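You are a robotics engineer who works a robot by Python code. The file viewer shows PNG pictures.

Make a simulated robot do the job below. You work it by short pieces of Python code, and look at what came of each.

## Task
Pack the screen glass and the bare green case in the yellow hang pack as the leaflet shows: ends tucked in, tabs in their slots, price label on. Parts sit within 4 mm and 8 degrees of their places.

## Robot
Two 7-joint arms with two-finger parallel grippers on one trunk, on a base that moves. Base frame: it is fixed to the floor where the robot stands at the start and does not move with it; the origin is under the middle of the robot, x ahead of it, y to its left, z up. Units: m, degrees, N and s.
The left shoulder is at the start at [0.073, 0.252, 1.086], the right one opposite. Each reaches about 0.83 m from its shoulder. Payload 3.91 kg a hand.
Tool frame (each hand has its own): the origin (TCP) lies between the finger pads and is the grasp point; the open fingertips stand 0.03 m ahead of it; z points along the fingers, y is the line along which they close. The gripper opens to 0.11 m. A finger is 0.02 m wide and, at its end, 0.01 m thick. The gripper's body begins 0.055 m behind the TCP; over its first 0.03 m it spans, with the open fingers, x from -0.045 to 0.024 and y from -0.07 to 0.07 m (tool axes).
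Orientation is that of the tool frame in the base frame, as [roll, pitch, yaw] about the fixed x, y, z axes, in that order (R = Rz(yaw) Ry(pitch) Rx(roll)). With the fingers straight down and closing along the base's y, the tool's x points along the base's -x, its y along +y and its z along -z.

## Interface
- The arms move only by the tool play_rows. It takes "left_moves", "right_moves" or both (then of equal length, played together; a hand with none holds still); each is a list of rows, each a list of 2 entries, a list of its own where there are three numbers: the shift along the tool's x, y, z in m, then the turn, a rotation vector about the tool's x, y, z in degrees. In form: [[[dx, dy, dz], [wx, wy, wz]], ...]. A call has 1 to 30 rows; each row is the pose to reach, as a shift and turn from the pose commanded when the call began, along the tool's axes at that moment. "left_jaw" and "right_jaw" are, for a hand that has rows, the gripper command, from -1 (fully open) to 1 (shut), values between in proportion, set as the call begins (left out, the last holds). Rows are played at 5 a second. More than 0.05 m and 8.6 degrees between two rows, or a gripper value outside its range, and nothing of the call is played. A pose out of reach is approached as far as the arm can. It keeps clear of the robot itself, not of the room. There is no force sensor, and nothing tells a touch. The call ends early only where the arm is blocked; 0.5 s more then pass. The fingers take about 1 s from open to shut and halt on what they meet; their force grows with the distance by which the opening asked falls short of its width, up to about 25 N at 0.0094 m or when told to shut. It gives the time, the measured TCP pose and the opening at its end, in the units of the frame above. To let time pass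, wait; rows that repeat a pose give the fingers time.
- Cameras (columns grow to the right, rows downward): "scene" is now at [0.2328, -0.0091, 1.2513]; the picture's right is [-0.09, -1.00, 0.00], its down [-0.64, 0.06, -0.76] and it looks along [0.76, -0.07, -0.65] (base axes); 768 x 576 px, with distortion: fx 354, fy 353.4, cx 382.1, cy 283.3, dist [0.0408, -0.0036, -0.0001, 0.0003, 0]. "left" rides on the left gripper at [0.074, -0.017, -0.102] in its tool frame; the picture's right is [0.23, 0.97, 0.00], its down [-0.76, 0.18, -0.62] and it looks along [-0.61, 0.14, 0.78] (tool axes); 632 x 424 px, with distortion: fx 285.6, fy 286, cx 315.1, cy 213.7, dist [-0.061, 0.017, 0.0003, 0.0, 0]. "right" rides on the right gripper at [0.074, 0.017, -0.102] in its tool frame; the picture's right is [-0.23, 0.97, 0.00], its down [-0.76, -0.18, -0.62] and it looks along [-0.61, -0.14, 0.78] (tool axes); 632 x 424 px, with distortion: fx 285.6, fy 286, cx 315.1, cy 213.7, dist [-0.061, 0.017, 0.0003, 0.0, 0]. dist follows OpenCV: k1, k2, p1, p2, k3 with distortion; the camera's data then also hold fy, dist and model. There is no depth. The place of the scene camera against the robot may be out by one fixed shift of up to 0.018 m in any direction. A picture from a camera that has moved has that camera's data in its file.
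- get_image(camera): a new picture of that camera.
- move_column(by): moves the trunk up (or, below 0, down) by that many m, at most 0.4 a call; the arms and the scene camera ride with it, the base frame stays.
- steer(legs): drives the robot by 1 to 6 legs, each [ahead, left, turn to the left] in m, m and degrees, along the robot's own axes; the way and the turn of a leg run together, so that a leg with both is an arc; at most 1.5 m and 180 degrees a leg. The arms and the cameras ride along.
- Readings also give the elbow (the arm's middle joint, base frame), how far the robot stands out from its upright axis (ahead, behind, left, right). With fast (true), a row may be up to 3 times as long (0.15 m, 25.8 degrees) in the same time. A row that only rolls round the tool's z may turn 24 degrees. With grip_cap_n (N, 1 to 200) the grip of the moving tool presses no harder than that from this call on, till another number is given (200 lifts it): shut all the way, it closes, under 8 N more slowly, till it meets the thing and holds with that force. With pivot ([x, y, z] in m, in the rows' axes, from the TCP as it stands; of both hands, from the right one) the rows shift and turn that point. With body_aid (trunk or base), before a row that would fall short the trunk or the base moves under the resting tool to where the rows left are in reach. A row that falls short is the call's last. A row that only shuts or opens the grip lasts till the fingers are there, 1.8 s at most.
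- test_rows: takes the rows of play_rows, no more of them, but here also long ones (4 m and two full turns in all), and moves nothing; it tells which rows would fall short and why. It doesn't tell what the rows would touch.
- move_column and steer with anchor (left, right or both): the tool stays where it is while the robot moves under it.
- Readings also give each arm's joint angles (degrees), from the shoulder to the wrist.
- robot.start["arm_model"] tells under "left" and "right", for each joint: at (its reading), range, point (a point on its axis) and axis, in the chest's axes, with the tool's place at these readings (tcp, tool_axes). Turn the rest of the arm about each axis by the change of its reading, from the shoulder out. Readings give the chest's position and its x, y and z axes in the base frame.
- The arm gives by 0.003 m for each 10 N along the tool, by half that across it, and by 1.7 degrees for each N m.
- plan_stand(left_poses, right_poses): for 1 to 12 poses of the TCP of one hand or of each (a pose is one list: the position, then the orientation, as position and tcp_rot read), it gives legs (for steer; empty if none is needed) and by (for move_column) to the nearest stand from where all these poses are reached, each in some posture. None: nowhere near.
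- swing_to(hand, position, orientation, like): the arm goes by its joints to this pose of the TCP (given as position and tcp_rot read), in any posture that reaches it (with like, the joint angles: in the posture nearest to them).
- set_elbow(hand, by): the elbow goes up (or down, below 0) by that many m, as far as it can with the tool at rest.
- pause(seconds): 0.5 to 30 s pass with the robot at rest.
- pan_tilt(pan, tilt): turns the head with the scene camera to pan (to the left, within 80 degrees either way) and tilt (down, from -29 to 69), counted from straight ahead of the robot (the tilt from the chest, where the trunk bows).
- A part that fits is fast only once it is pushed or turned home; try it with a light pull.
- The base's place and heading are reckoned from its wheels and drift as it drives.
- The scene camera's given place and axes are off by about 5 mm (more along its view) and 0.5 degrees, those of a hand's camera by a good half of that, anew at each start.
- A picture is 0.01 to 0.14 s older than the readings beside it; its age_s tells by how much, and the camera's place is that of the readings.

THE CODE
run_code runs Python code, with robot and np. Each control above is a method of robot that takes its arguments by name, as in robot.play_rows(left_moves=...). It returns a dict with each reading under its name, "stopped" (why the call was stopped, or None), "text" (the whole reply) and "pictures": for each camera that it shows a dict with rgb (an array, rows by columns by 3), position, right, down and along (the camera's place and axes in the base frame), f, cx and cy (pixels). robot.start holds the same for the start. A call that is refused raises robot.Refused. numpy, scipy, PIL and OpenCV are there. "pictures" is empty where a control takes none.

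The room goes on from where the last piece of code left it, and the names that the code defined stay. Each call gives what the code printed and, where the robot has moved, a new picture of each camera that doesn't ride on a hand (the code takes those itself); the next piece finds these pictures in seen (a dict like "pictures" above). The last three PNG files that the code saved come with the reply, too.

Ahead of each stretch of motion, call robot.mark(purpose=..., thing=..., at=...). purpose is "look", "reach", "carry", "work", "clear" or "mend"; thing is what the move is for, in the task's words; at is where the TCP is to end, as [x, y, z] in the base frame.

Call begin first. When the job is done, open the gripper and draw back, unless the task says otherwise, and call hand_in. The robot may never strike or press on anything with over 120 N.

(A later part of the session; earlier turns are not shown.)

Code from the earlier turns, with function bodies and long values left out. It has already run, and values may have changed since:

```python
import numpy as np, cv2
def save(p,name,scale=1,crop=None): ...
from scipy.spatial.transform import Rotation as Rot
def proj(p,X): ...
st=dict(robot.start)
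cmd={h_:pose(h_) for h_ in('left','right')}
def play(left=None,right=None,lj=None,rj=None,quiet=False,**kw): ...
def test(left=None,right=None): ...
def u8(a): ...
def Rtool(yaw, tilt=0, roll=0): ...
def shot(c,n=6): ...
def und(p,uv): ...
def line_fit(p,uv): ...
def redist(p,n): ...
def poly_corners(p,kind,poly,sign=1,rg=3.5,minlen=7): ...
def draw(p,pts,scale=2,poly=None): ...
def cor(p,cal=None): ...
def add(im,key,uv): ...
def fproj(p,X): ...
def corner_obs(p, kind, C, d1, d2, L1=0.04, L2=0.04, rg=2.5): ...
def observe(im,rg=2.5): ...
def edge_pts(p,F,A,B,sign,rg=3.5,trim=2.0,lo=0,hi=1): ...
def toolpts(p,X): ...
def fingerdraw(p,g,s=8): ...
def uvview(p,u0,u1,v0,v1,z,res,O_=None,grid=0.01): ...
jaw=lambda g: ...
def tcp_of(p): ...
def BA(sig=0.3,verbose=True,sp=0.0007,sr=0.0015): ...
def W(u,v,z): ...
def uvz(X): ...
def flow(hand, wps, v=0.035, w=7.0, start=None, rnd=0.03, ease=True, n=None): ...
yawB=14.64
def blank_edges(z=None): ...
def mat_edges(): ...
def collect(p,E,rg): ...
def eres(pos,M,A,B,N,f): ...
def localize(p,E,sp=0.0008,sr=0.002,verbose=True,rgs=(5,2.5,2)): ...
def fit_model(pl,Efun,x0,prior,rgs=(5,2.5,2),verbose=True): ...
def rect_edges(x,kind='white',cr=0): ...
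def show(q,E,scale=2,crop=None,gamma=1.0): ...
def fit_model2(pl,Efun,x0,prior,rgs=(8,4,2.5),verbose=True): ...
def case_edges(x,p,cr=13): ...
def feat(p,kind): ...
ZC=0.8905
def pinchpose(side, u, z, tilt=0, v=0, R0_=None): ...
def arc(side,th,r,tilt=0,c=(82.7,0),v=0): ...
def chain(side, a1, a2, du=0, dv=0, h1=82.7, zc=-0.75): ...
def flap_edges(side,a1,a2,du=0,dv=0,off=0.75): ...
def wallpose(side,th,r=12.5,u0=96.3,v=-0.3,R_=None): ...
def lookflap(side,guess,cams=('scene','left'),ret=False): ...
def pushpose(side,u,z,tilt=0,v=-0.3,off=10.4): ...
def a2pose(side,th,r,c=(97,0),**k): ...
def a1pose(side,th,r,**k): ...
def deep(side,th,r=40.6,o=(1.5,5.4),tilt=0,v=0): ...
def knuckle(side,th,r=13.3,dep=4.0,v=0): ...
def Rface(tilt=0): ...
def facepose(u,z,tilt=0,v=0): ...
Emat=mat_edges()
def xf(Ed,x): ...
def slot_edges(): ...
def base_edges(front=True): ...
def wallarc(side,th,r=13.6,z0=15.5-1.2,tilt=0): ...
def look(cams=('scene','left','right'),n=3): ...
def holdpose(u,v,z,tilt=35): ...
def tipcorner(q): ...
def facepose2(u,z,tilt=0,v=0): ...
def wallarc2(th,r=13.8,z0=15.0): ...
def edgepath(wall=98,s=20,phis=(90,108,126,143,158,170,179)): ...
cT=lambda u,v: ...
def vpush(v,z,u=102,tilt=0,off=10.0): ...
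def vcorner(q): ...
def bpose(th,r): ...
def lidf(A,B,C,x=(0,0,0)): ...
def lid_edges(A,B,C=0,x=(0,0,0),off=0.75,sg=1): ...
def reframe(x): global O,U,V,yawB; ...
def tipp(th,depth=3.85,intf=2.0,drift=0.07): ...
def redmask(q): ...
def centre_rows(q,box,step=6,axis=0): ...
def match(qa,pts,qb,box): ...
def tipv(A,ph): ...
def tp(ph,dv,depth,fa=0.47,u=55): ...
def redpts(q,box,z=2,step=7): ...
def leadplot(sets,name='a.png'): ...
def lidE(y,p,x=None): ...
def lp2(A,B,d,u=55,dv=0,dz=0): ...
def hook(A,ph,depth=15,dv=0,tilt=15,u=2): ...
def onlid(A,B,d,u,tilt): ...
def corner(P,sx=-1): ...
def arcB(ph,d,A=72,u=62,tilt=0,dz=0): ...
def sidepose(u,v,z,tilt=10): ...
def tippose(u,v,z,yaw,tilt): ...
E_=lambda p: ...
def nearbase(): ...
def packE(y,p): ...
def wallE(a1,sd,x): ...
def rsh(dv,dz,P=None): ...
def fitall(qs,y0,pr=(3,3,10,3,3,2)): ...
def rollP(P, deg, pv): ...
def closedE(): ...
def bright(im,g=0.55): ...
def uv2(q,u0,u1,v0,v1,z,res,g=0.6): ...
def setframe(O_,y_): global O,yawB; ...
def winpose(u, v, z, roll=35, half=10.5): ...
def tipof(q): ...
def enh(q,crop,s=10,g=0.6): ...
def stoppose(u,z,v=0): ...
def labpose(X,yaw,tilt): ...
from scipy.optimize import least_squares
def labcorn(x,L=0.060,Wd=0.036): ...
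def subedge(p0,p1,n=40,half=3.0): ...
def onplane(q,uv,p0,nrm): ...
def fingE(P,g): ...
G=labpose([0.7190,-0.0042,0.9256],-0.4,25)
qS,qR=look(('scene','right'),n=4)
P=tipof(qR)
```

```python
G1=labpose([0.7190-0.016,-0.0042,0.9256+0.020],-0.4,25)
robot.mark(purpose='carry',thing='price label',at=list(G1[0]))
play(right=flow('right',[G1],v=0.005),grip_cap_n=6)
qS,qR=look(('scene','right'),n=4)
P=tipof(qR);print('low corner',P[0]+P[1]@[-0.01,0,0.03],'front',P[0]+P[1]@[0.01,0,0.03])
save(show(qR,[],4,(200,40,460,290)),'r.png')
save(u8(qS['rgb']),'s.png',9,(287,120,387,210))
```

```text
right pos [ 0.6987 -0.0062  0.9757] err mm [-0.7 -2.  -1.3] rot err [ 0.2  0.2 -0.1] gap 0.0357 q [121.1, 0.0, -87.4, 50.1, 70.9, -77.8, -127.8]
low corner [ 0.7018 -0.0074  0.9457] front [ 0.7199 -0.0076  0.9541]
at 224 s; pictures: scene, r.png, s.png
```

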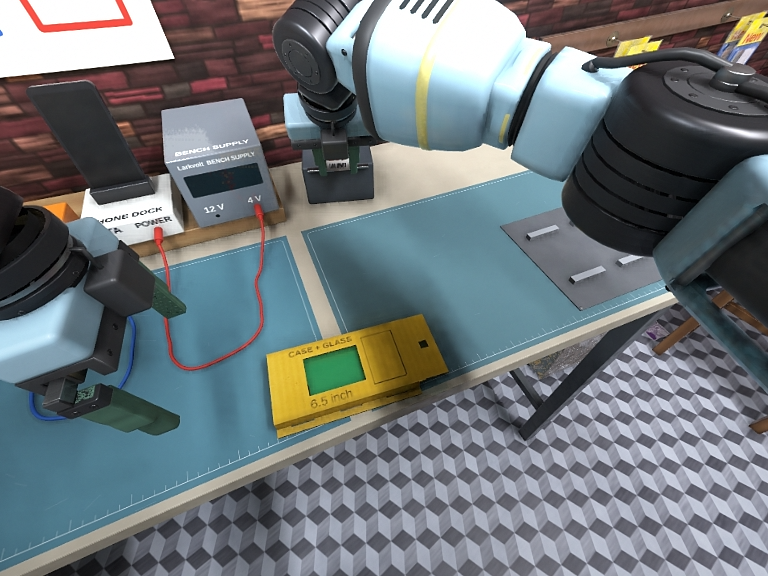

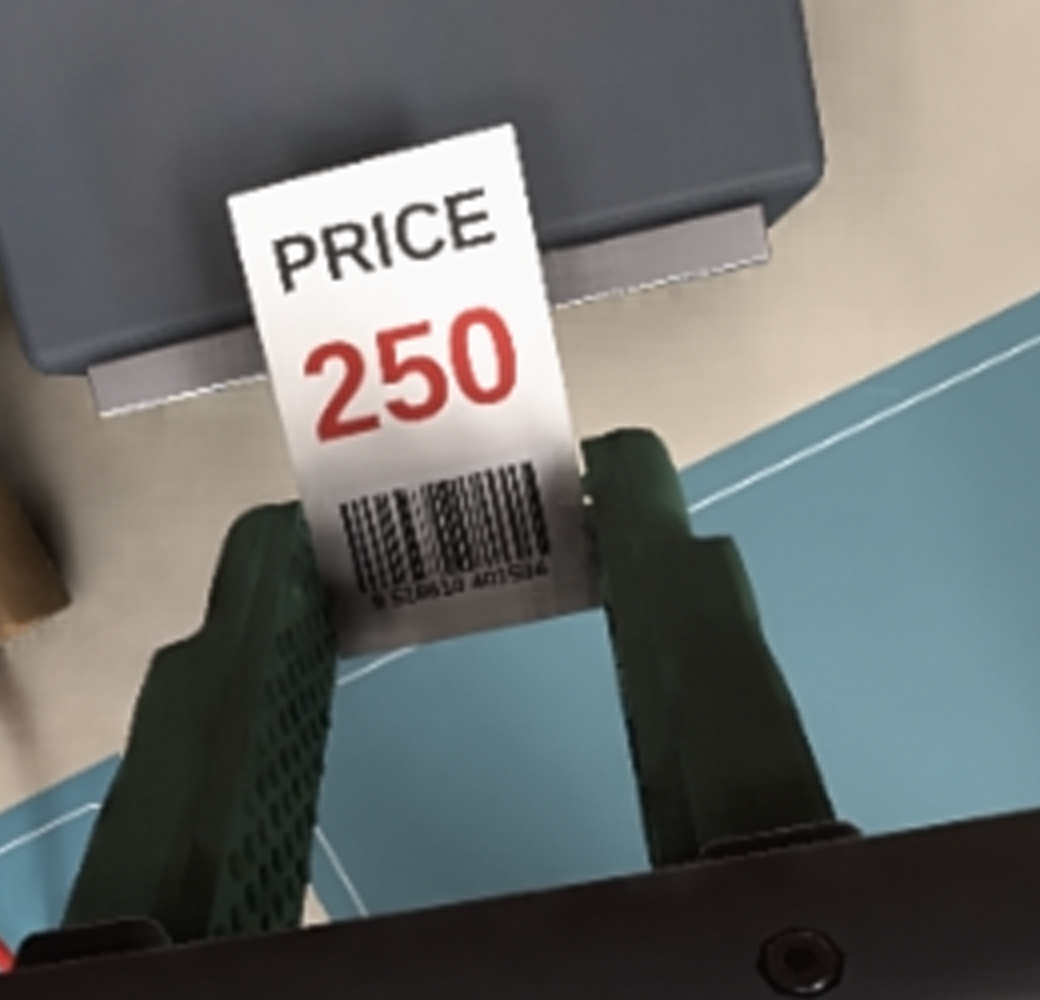

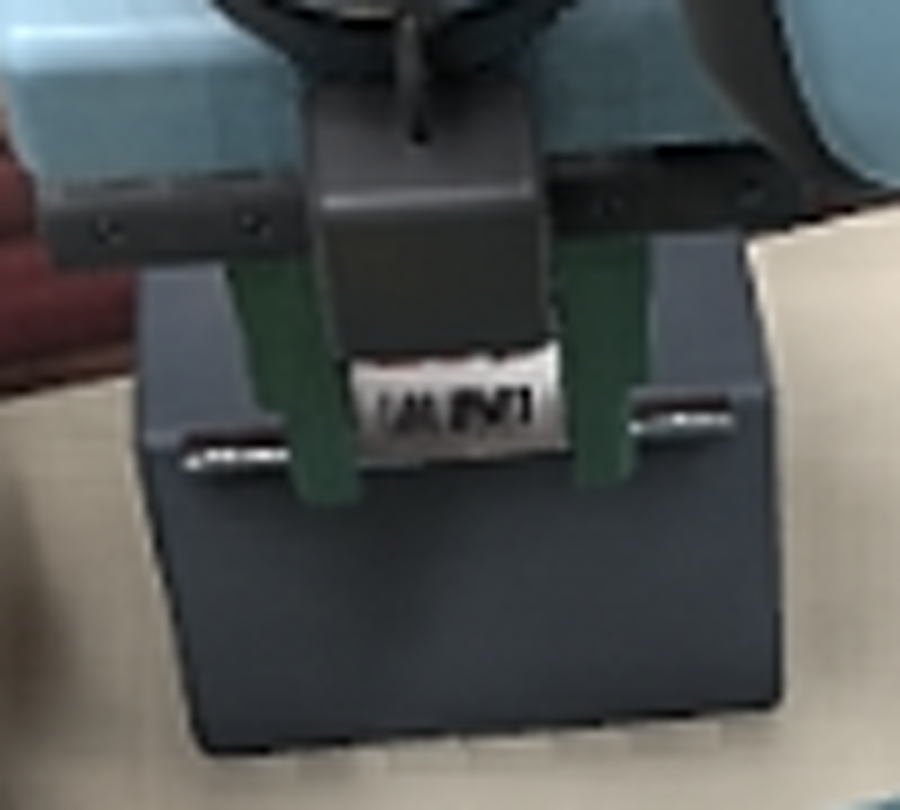

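```python
cR2=(np.array([(228,197),(513,123),(604,604),(341,659)])+.5)/4-.5+[200,40]
P=tipof(qR)
for nm,f,x0 in(('free',lambda x:x,[0.73,-0.007,0.955,0,0,0]),('flat',lambda x:[*x[:3],0,0,x[3]],[0.73,-0.007,0.955,0])):
    r=least_squares(lambda x:(proj(qR,labcorn(f(x)))-cR2).ravel(),x0);print(nm,r.x,r.fun.round(2))
LT=(labcorn(f(r.x))-P[0])@P[1]   # label corners in tool frame
print(LT*1000)
qS=localize(shot('scene',12),Emat,sp=0.0003,sr=0.0006,verbose=False)
print(fit_model2([qS],packE,[88,92,88,0,0,0],(1,1,0.01,3,3,2),rgs=(6,4,2.5)))
save(uv2(qS,-100,130,-60,60,16,0.2),'s.png')
```

```text
free [ 0.7283 -0.0075  0.9544  1.4913 -0.7484 -0.4634] [-0.03 -0.27 -0.26  0.26  0.29  0.24  0.03 -0.24]
flat [ 0.7284 -0.0075  0.9545 -0.4128] [ 0.22 -0.12 -0.45  0.01  0.29  0.42 -0.05 -0.32]
[[ 45.034  -18.2112  45.8479]
 [ 45.1223  17.788   45.78  ]
 [ -9.2929  17.8627  20.5004]
 [ -9.3812 -18.1366  20.5682]]
fit [87.41 92.76 88.   -0.03  0.01  0.02] n 525 med 0.11
[87.4076 92.7649 88.     -0.0263  0.0142  0.0194]
at 224 s; pictures: s.png
```

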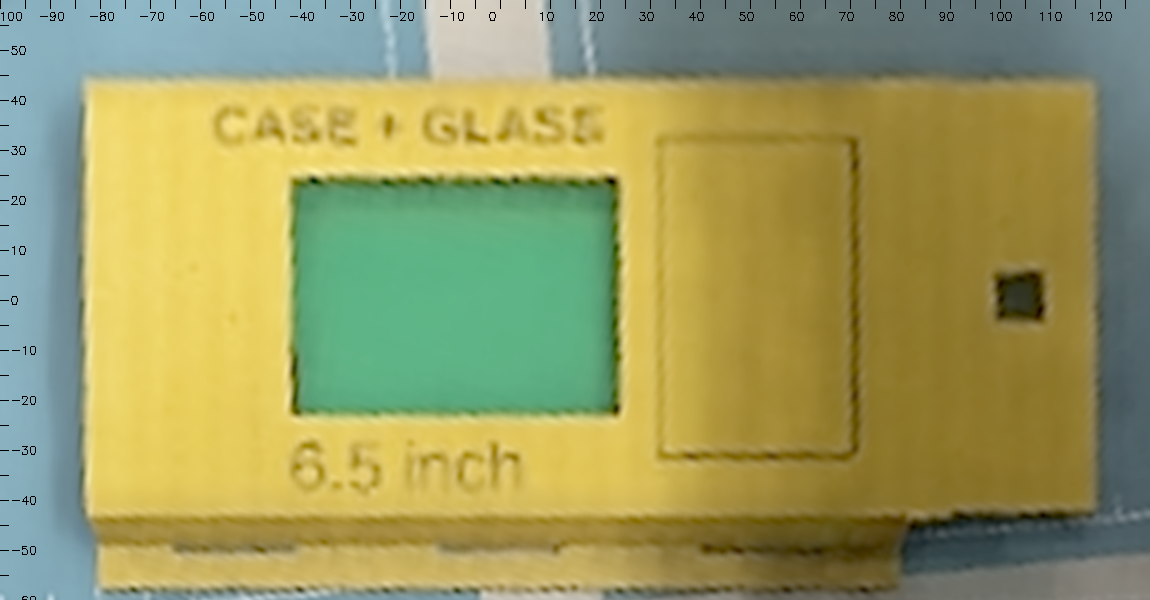

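```python
far=LT[:2].mean(0)
def labplace(u,v,z,tilt,dyaw=0):
    R_=Rtool(180+yawB+dyaw,-tilt); return W(u,v,ZC-0.03+z/1000)-R_@far,R_
H=labplace(51.3,30.0,17.2+14,16.6)
print(H[0],uvz(H[0]+H[1]@[-0.01,0,0.03]),uvz(H[0]+LT@H[1].T))
mid=labplace(45,200,85,22,-5)
rows=flow('right',[mid,H],v=0.03,rnd=0.08)
t=test(right=rows+[labplace(51.3,30,17.2,16.6)]);print(len(rows),t)
print([uvz(p+R_@[-0.01,0,0.03]) for p,R_ in rows])
```

```text
[ 0.3923 -0.0409  0.9227] [ 51.5 -27.3  29.4] [[ 33.3  30.   29.9]
 [ 69.3  30.   30. ]
 [ 69.4 -29.3  38.7]
 [ 33.4 -29.4  38.6]]
13 every row is in reach
[array([ 63.2, 275.3,  83.4]), array([ 59.1, 251.8,  82.4]), array([ 54.3, 224.2,  81.2]), array([ 49.6, 196.7,  80. ]), array([ 46.1, 169.2,  77.5]), array([ 44. , 142. ,  73.7]), array([ 43.3, 114.7,  68.5]), array([43.9, 87.5, 61.9]), array([45.7, 60.5, 54.3]), array([47.5, 33.5, 46.6]), array([49.3,  6.5, 39. ]), array([ 50.8, -16.5,  32.5]), array([ 51.5, -27.3,  29.4])]
at 224 s; pictures: scene
```

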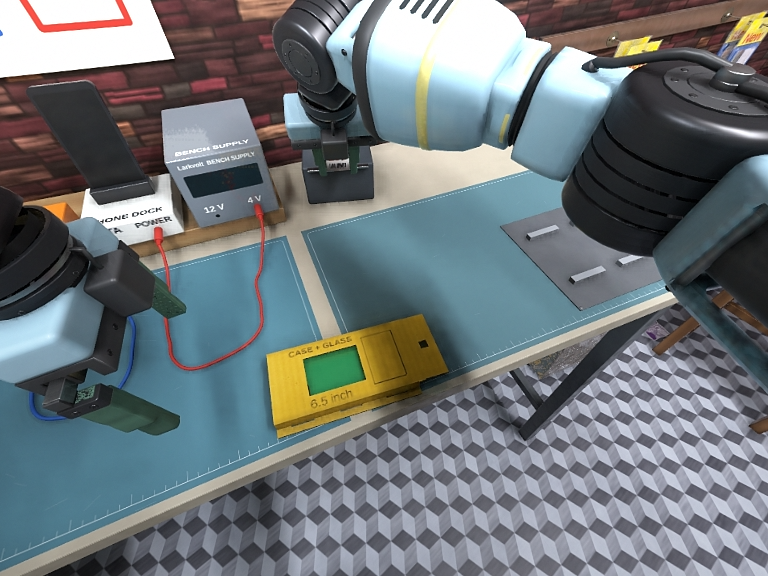

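```python
mid=labplace(58,200,85,22,-5)
rows=flow('right',[mid,H],v=0.03,rnd=0.08)
robot.mark(purpose='carry',thing='price label',at=list(H[0]))
play(right=rows)
qS,qL_,qR=look(n=6)
P=tipof(qR);print('TCP err',uvz(P[0])-uvz(H[0]),Rot.from_matrix(P[1]@H[1].T).as_rotvec(degrees=True));print(uvz(P[0]+LT@P[1].T))
LE=[(a,b) for a,b in zip(P[0]+LT@P[1].T,np.roll(P[0]+LT@P[1].T,1,0))]
save(show(qR,LE,2),'r.png')
save(uv2(qR,-100,130,-60,60,16,0.2),'s.png')
save(u8(qL_['rgb']),'l.png',2)
```

```text
right pos [ 0.3926 -0.042   0.9232] err mm [ 0.3 -1.1  0.5] rot err [ 0.1  0.  -0.3] gap 0.0357 q [118.0, 23.2, -90.8, 127.6, 72.2, -91.0, -84.6]
TCP err [ 0.5 -1.2 -0.4] [ 0.1735 -0.0612 -0.1537]
[[ 33.8  28.8  29.7]
 [ 69.8  28.8  29.6]
 [ 69.8 -30.6  38.2]
 [ 33.8 -30.5  38.2]]
at 227 s; pictures: scene, r.png, s.png, l.png
```

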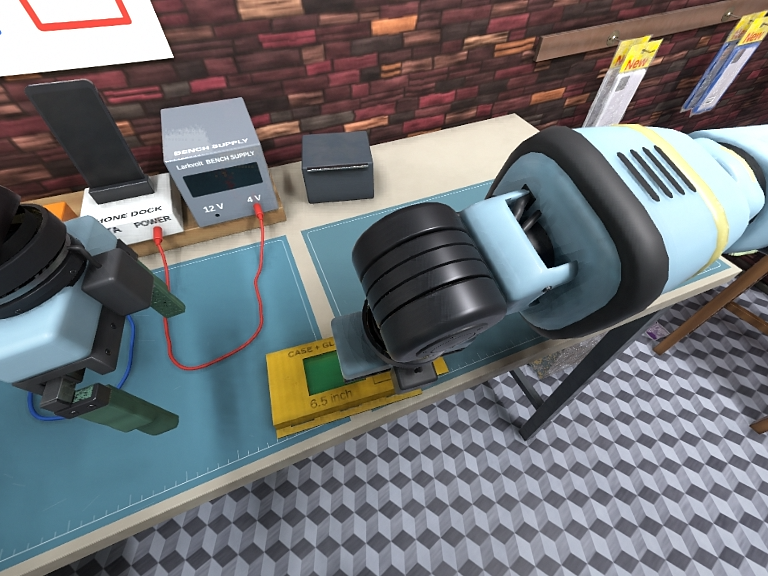

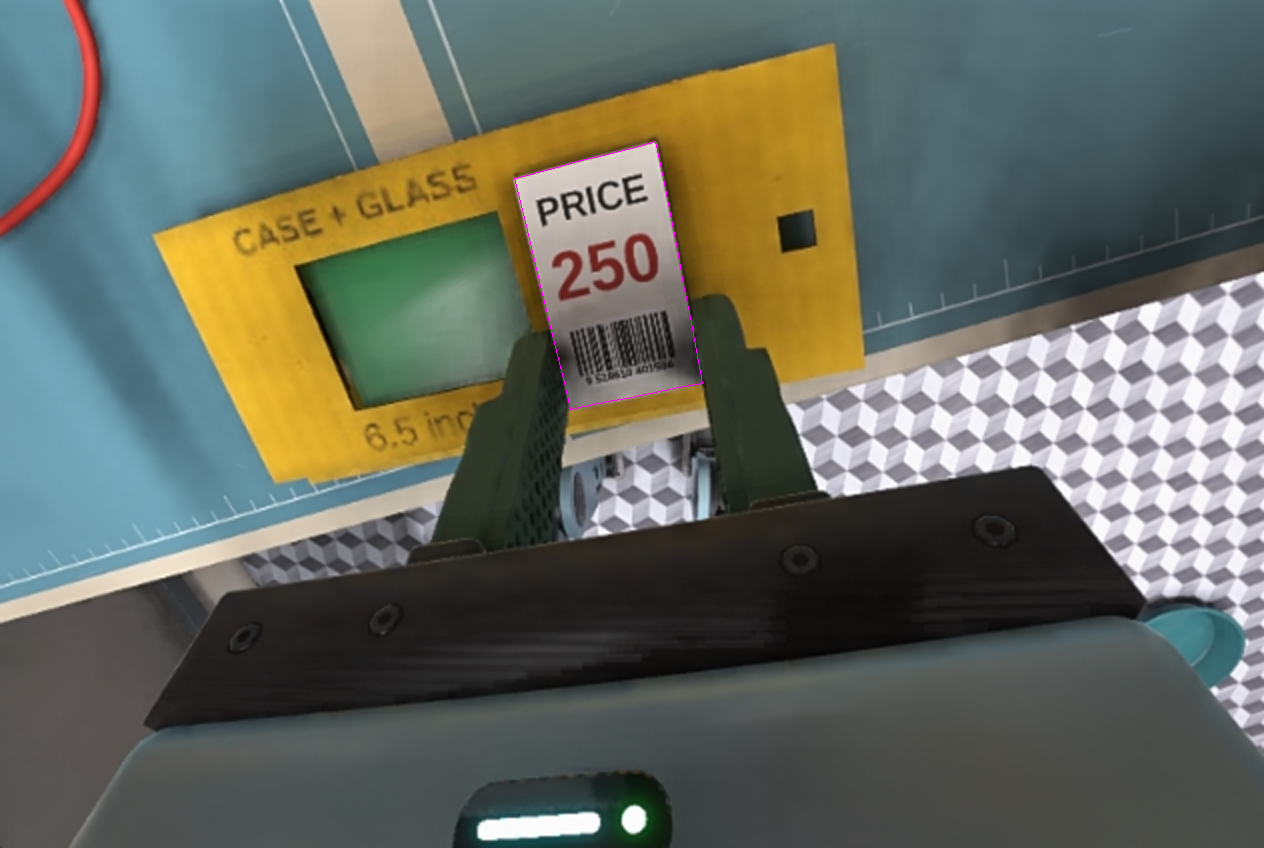

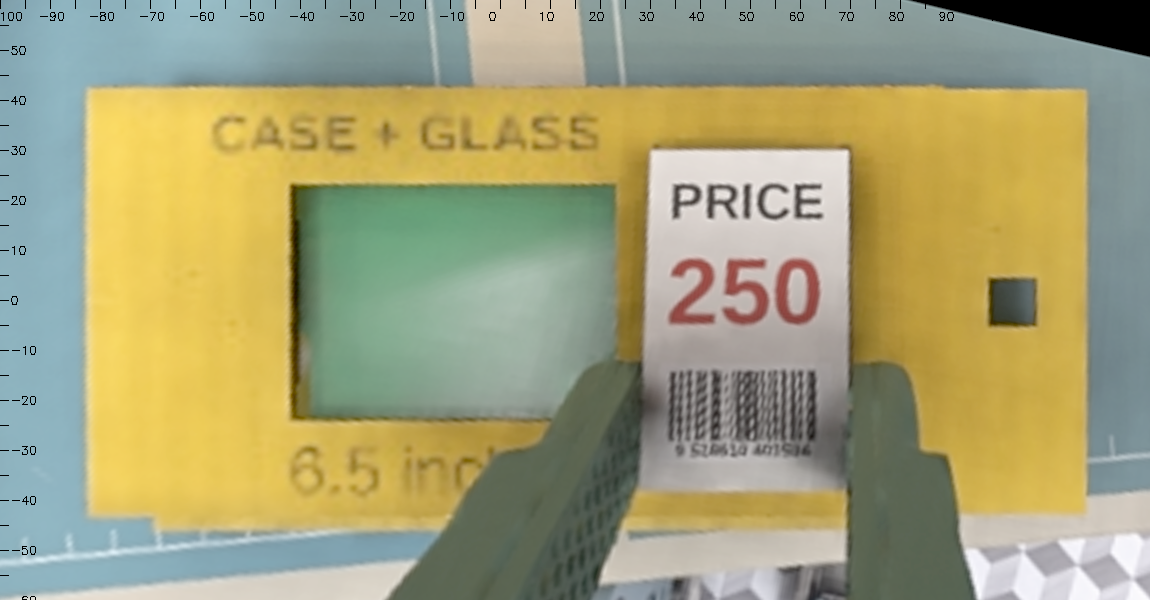

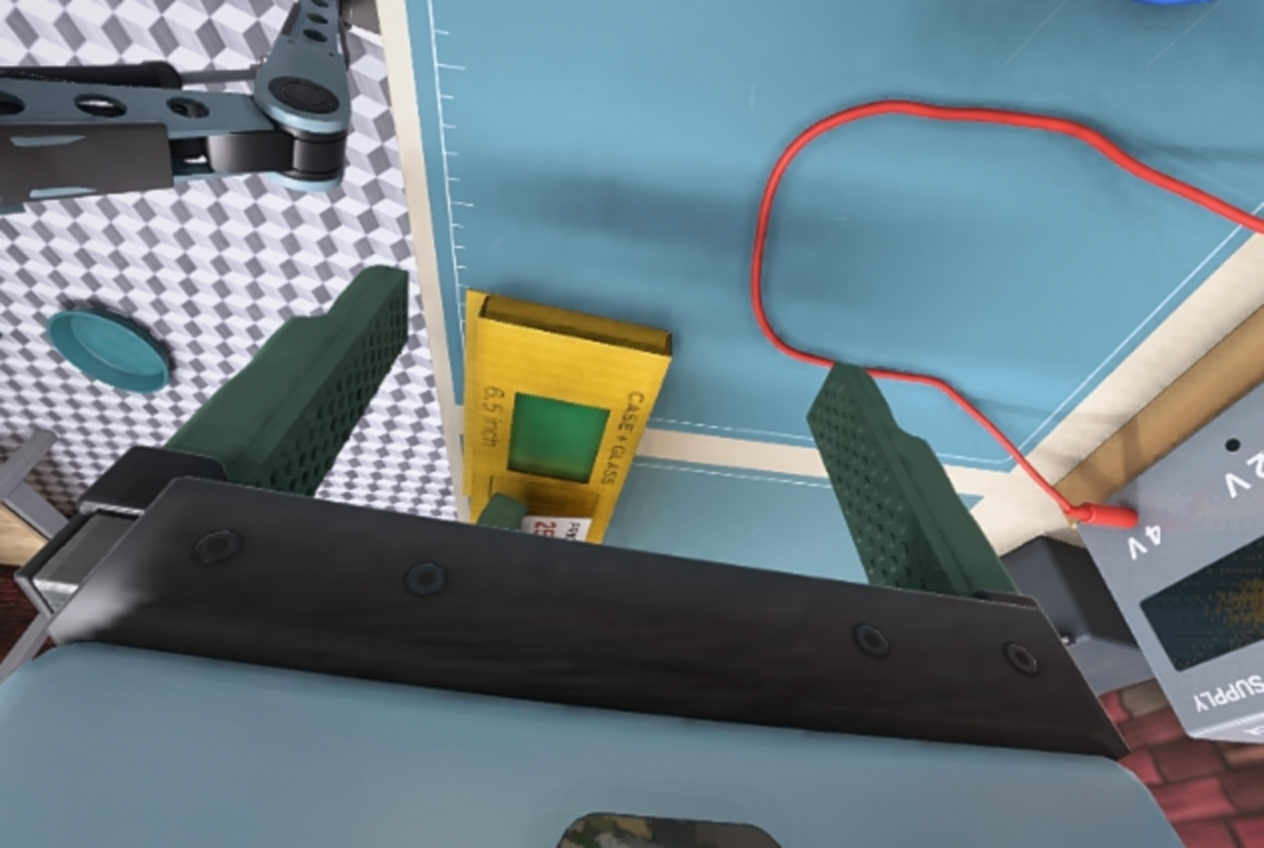

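```python
qr=localize(shot('right',16),Emat+closedE(),sp=0.001,sr=0.002,rgs=(8,5,2.5))
print(uvz(qr['position']),uvz(qR['position']))
save(uv2(qr,-60,35,-35,35,11.7,0.08),'s.png')
save(show(qr,[],10,(135,115,235,215),0.6),'r.png')
P=tipof(qr);print('TCP err',uvz(P[0])-uvz(H[0]),Rot.from_matrix(P[1]@H[1].T).as_rotvec(degrees=True));print(uvz(P[0]+LT@P[1].T))
save(uv2(qr,-100,130,-60,60,16,0.2),'l.png')
```

```text
right n 1298 med 0.18 d [ 1.9 -1.   2. ] [-0.    0.23  0.06]
[ 72.3  18.  183.1] [ 71.   16.2 181.1]
TCP err [1.8 0.1 1.7] [ 0.1626  0.1698 -0.1688]
[[ 35.1  30.   31.6]
 [ 71.1  29.9  31.6]
 [ 71.  -29.4  40.4]
 [ 35.  -29.4  40.4]]
at 227 s; pictures: s.png, r.png, l.png
```

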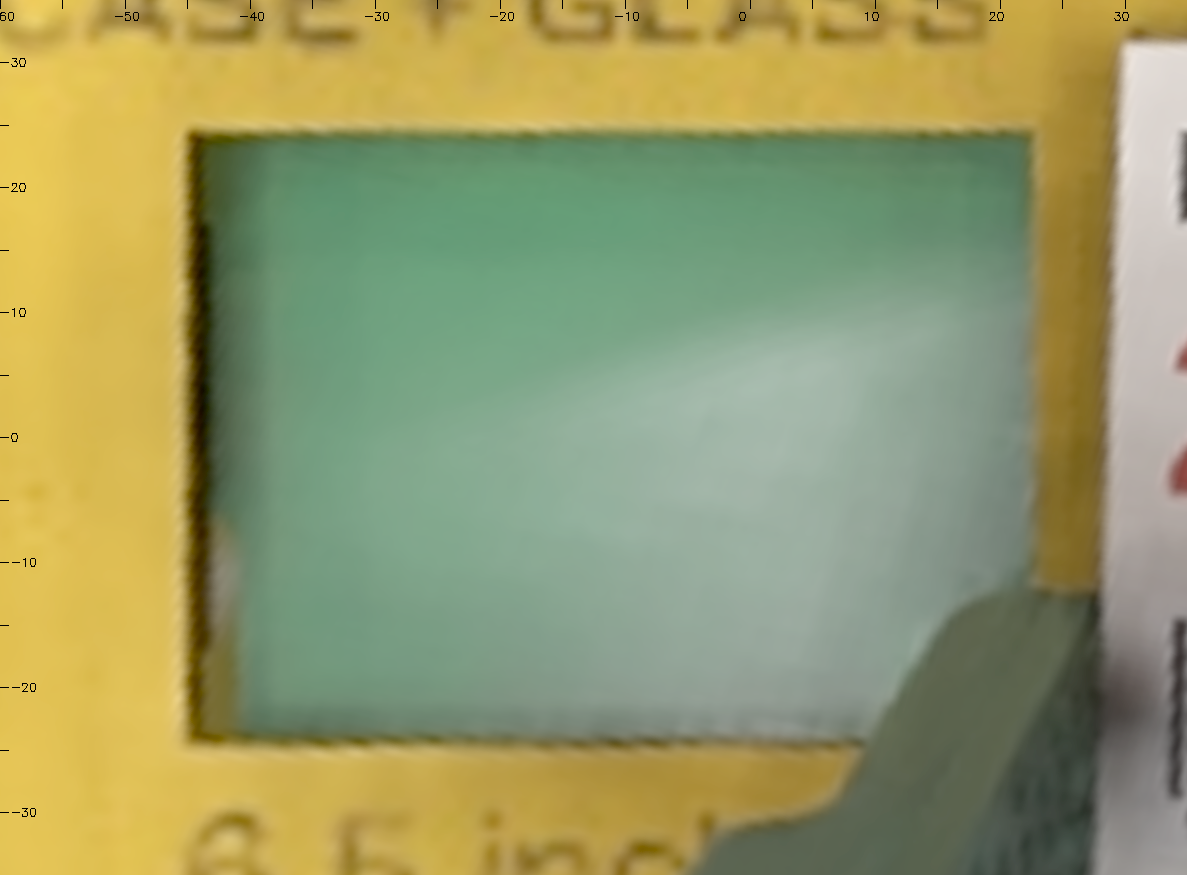

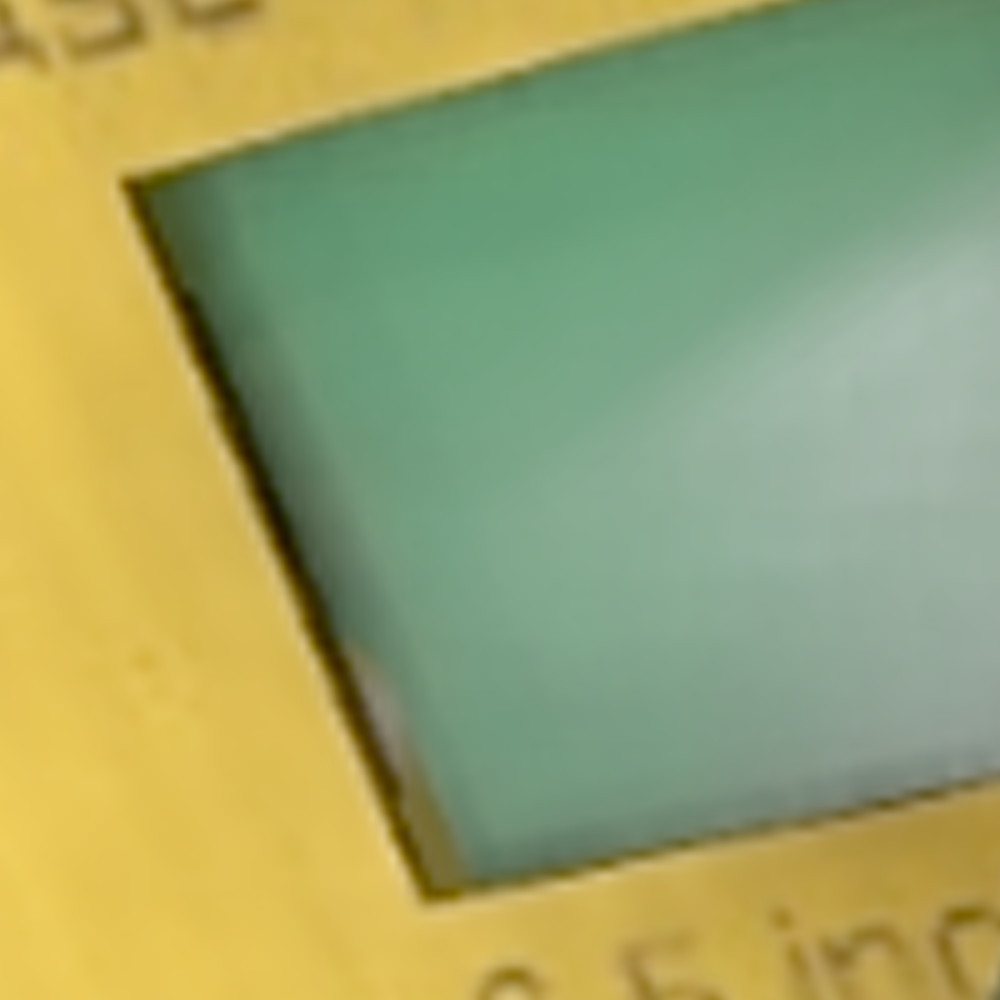

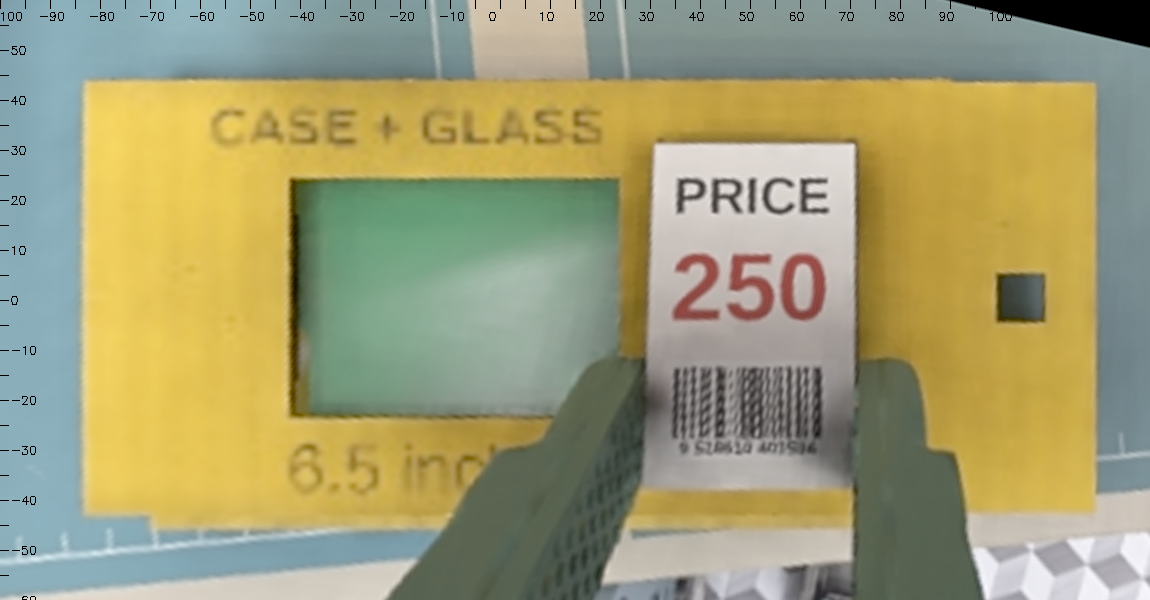

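```python
D=labplace(51.3-1.4,30.0+0.5,17.2-0.3,16.1,0.15)
robot.mark(purpose='carry',thing='price label',at=list(D[0]))
play(right=flow('right',[D],v=0.005))
qS,qL_,qR=look(n=6)
qr=localize(shot('right',10),Emat+closedE(),sp=0.001,sr=0.002,rgs=(8,5,2.5))
for q in(qR,qr):
    P=tipof(q);print(uvz(P[0]+LT@P[1].T),vcorner(q))
LE=[(a,b) for a,b in zip(P[0]+LT@P[1].T,np.roll(P[0]+LT@P[1].T,1,0))]
save(show(qr,LE,4,(200,40,460,290)),'r.png')
save(uv2(qr,10,95,-50,50,16,0.1),'s.png')
save(show(qL_,[],8,(220,180,330,280),0.7),'l.png')
```

```text
right pos [ 0.3934 -0.0408  0.9091] err mm [ 0.5 -1.3  0.2] rot err [ 0.2  0.1 -0.6] gap 0.0357 q [116.6, 22.9, -92.0, 126.7, 70.8, -90.2, -84.9]
right n 1380 med 0.19 d [ 1.9 -1.2  1. ] [-0.06  0.21  0.03]
[[ 31.8  29.9  16.5]
 [ 67.8  29.8  16.4]
 [ 67.7 -29.5  25.6]
 [ 31.7 -29.4  25.7]] [ 49.8 -27.5  16.4]
[[ 33.4  30.7  17.4]
 [ 69.4  30.6  17.4]
 [ 69.3 -28.6  26.8]
 [ 33.3 -28.6  26.9]] [ 51.4 -26.6  17.6]
at 228 s; pictures: scene, r.png, s.png, l.png
```

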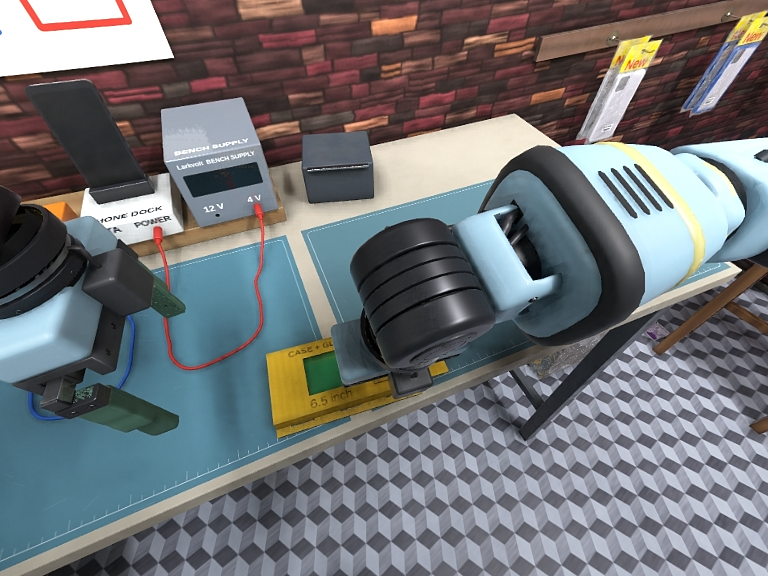

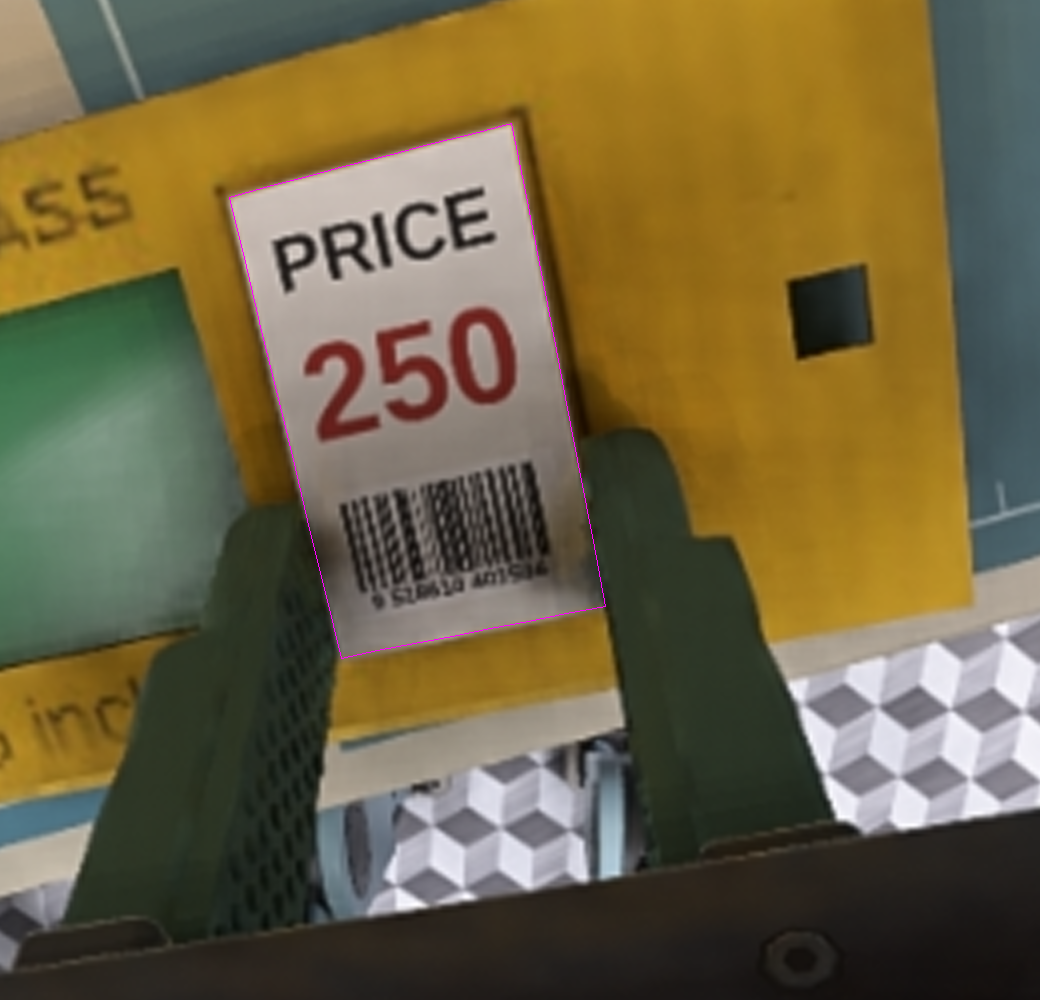

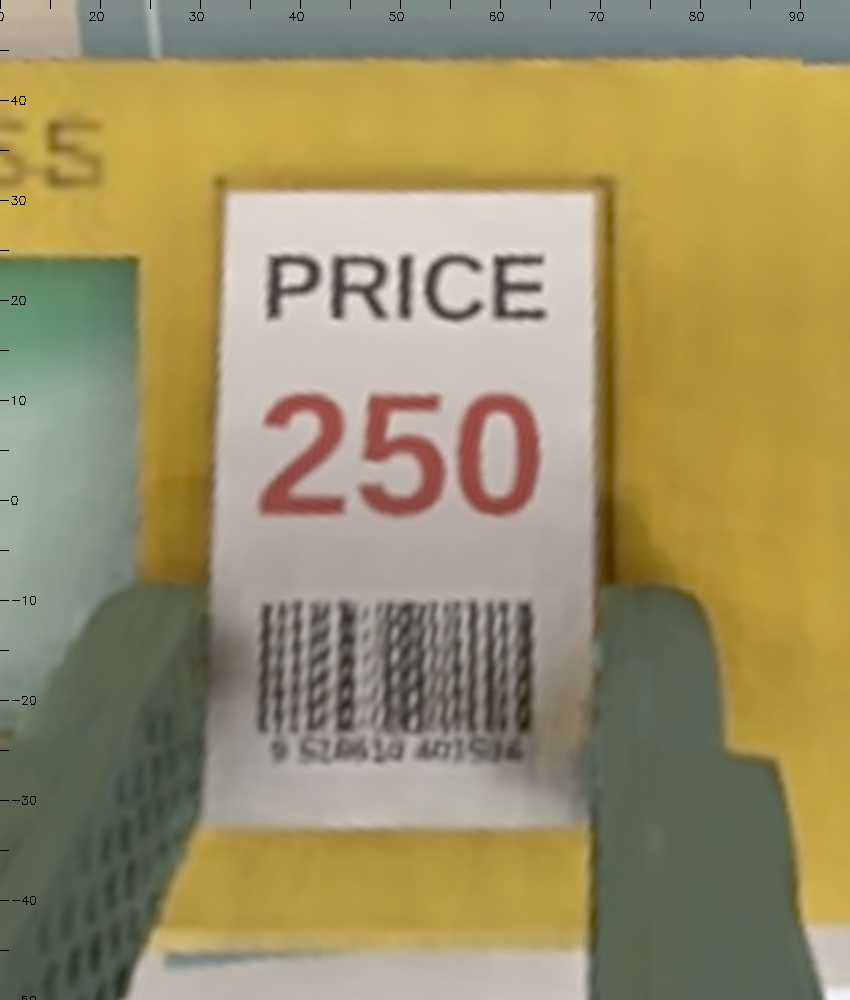

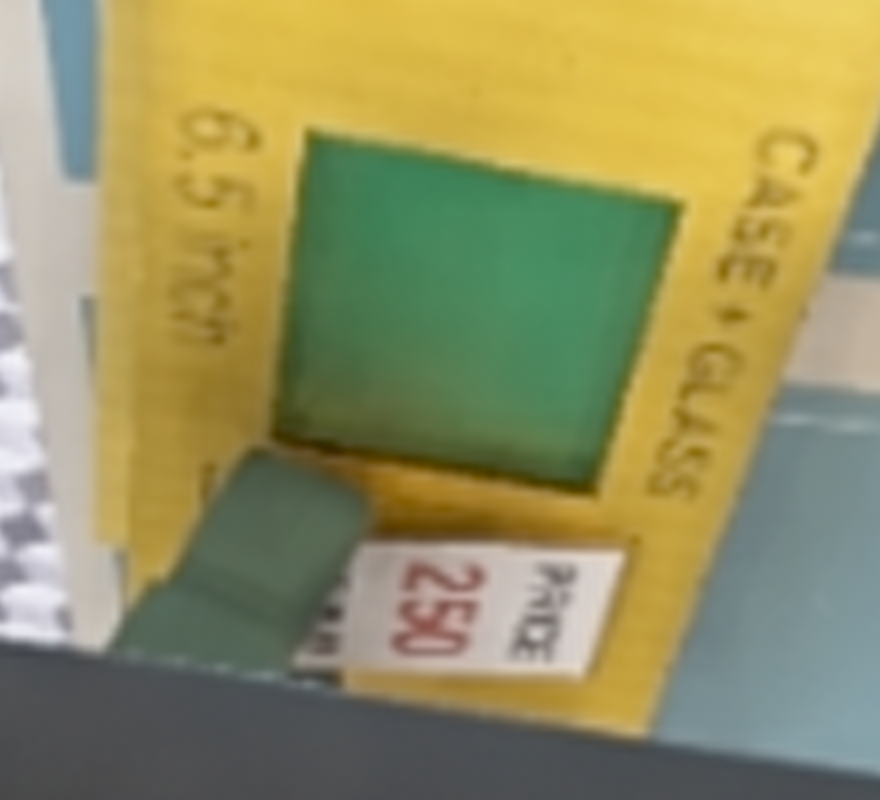

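```python
D2=(D[0]-[0,0,0.0005],D[1])
play(right=[D2],rj=jaw(0.046))
qr=localize(shot('right',10),Emat+closedE(),sp=0.001,sr=0.002,rgs=(8,5,2.5))
print(vcorner(qr))
save(show(qr,[],4,(200,40,460,290)),'r.png')
save(uv2(qr,10,95,-50,50,16,0.1),'s.png')
```

```text
right pos [ 0.3932 -0.0405  0.9089] err mm [ 0.3 -1.   0.5] rot err [0.2 0.  0.1] gap 0.0457 q [116.6, 22.9, -92.0, 126.8, 70.6, -90.1, -85.3]
right n 1376 med 0.31 d [ 4.6 -0.6  0. ] [ 0.35  1.29 -0.35]
[ 49.6 -26.4  17.6]
at 229 s; pictures: scene, r.png, s.png
```

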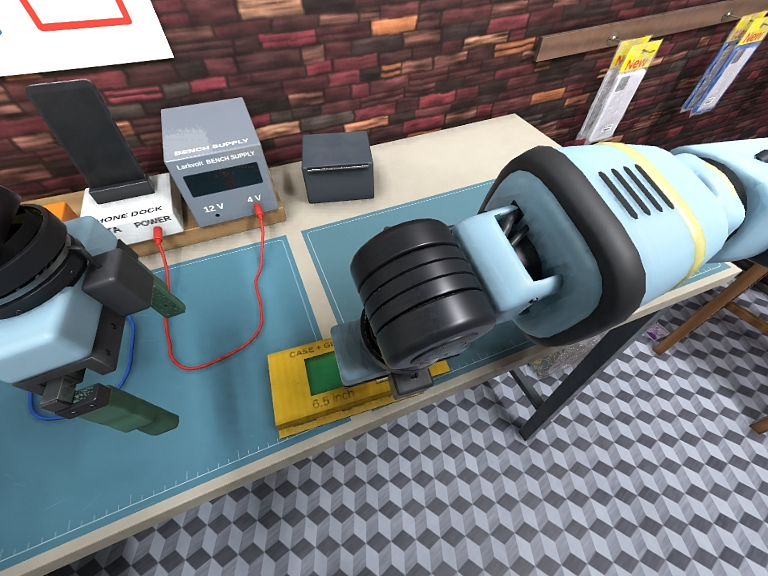

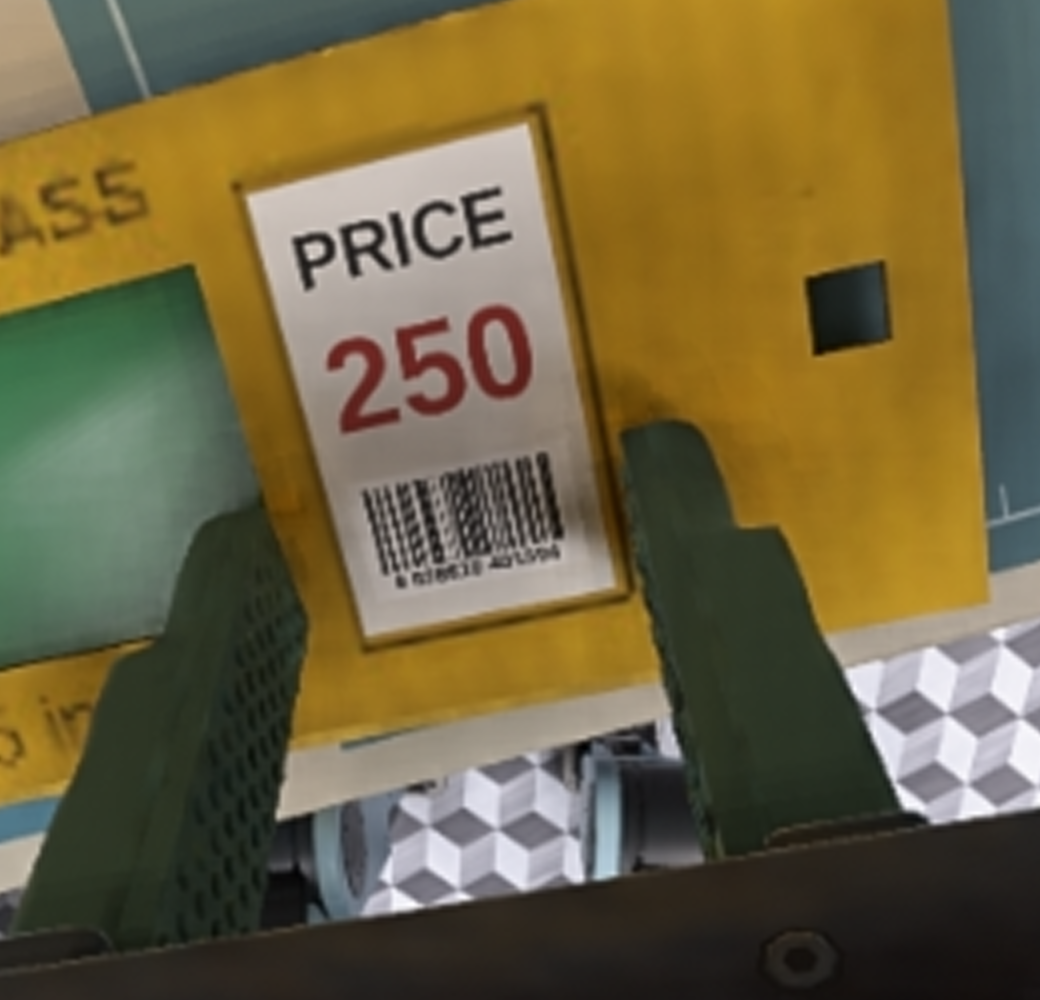

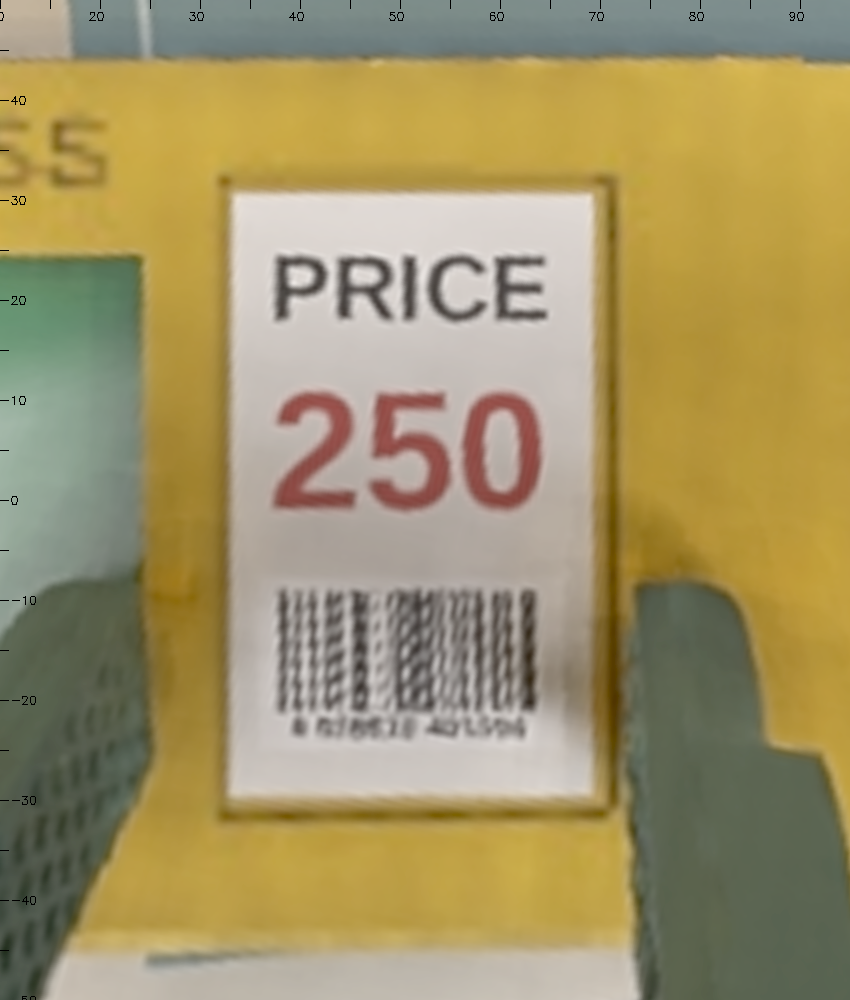

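```python
qS,qL_,qR=look(n=6)
yh=fit_model2([qS,qL_],packE,[88,92,88,2,0,0],(1,1,0.01,3,3,2),rgs=(6,4,2.5));print(yh)
def presspose(u,v,z,tilt=0):
    R_=Rtool(180+yawB,-tilt); return W(u,v,ZC-0.03+z/1000)-R_@np.array([0 if tilt==0 else -0.01,0,0.03]),R_
for tl in(0,5,10):
    print(tl,test(right=[presspose(52,0,25,tl),presspose(52,0,13,tl),presspose(52,20,13,tl),presspose(52,-20,13,tl)]))
print([(j['range']) for j in robot.start['arm_model']['right']['joints']] if 'joints' in robot.start['arm_model']['right'] else robot.start['arm_model']['right'])
```

```text
fit [88.72 91.44 88.    1.76 -0.48  0.54] n 728 med 0.15
[88.7188 91.4412 88.      1.7617 -0.4795  0.5384]
0 every row is in reach
5 every row is in reach
10 every row is in reach
{'at': [31.02, 130.31, 37.35, 119.09, 142.6, -95.3, 45.75], 'range': [[-66.0, 170.0], [-23.0, 147.0], [-147.0, 147.0], [2.0, 144.0], [-164.0, 164.0], [-115.0, 115.0], [-172.0, 172.0]], 'point': [[0.02, -0.182, 0.0], [0.02, -0.252, 0.0], [-0.0133, -0.3281, 0.0554], [-0.0776, -0.494, 0.2087], [-0.0259, -0.4381, 0.2777], [0.0887, -0.289, 0.3686], [0.1169, -0.2891, 0.3214]], 'axis': [[0.0, -1.0, 0.0], [-0.857, 0.0, -0.5153], [-0.3333, -0.7626, 0.5544], [-0.8323, 0.5142, 0.2069], [0.5491, 0.7137, 0.4349], [0.6151, -0.6974, 0.3679], [0.5127, -0.0007, -0.8586]], 'slides': [False, False, False, False, False, False, False], 'tcp': [0.1862, -0.2892, 0.2055], 'tool_axes': [[-0.8586, -0.0006, -0.5127], [-0.0002, 1.0, -0.0009], [0.5127, -0.0007, -0.8586]]}
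at 229 s; pictures: scene
```

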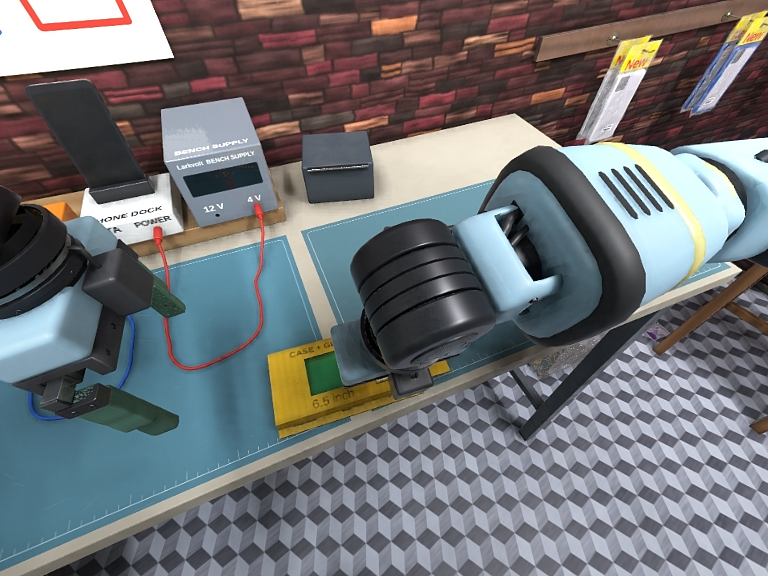

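```python
Pc=presspose(52.2,0.5,13.6)
robot.mark(purpose='work',thing='price label',at=list(Pc[0]))
up=(cmd['right'][0]+[0,0,0.010],cmd['right'][1])
play(right=[(cmd['right'][0]+[0,0,0.005],cmd['right'][1]),up],quiet=True)
rows=flow('right',[presspose(52.2,0.5,26)],v=0.012,w=5)+[presspose(52.2,0.5,z) for z in(22,19,17,15.2,13.6,13.6,13.6)]
play(right=rows,rj=jaw(0.002),grip_cap_n=200)
qS,qL_,qR=look(n=6)
P=tipof(qR);print('tip vision',uvz(P[0]+P[1]@[0,0,0.03]),'cmd',uvz(Pc[0]+Pc[1]@[0,0,0.03]))
save(show(qR,[],2),'r.png')
save(show(qL_,[],6,(210,130,360,290),0.7),'l.png')
```

```text
right pos [ 0.4186 -0.0377  0.9095] err mm [-0.3 -0.4  5.4] rot err [ 0.4 -0.1 -0.2] gap 0.0001 q [114.8, 21.4, -88.3, 111.5, 86.5, -91.2, -99.2]
tip vision [51.1 -0.7 16.6] cmd [52.2  0.5 12.4]
at 232 s; pictures: scene, r.png, l.png
```

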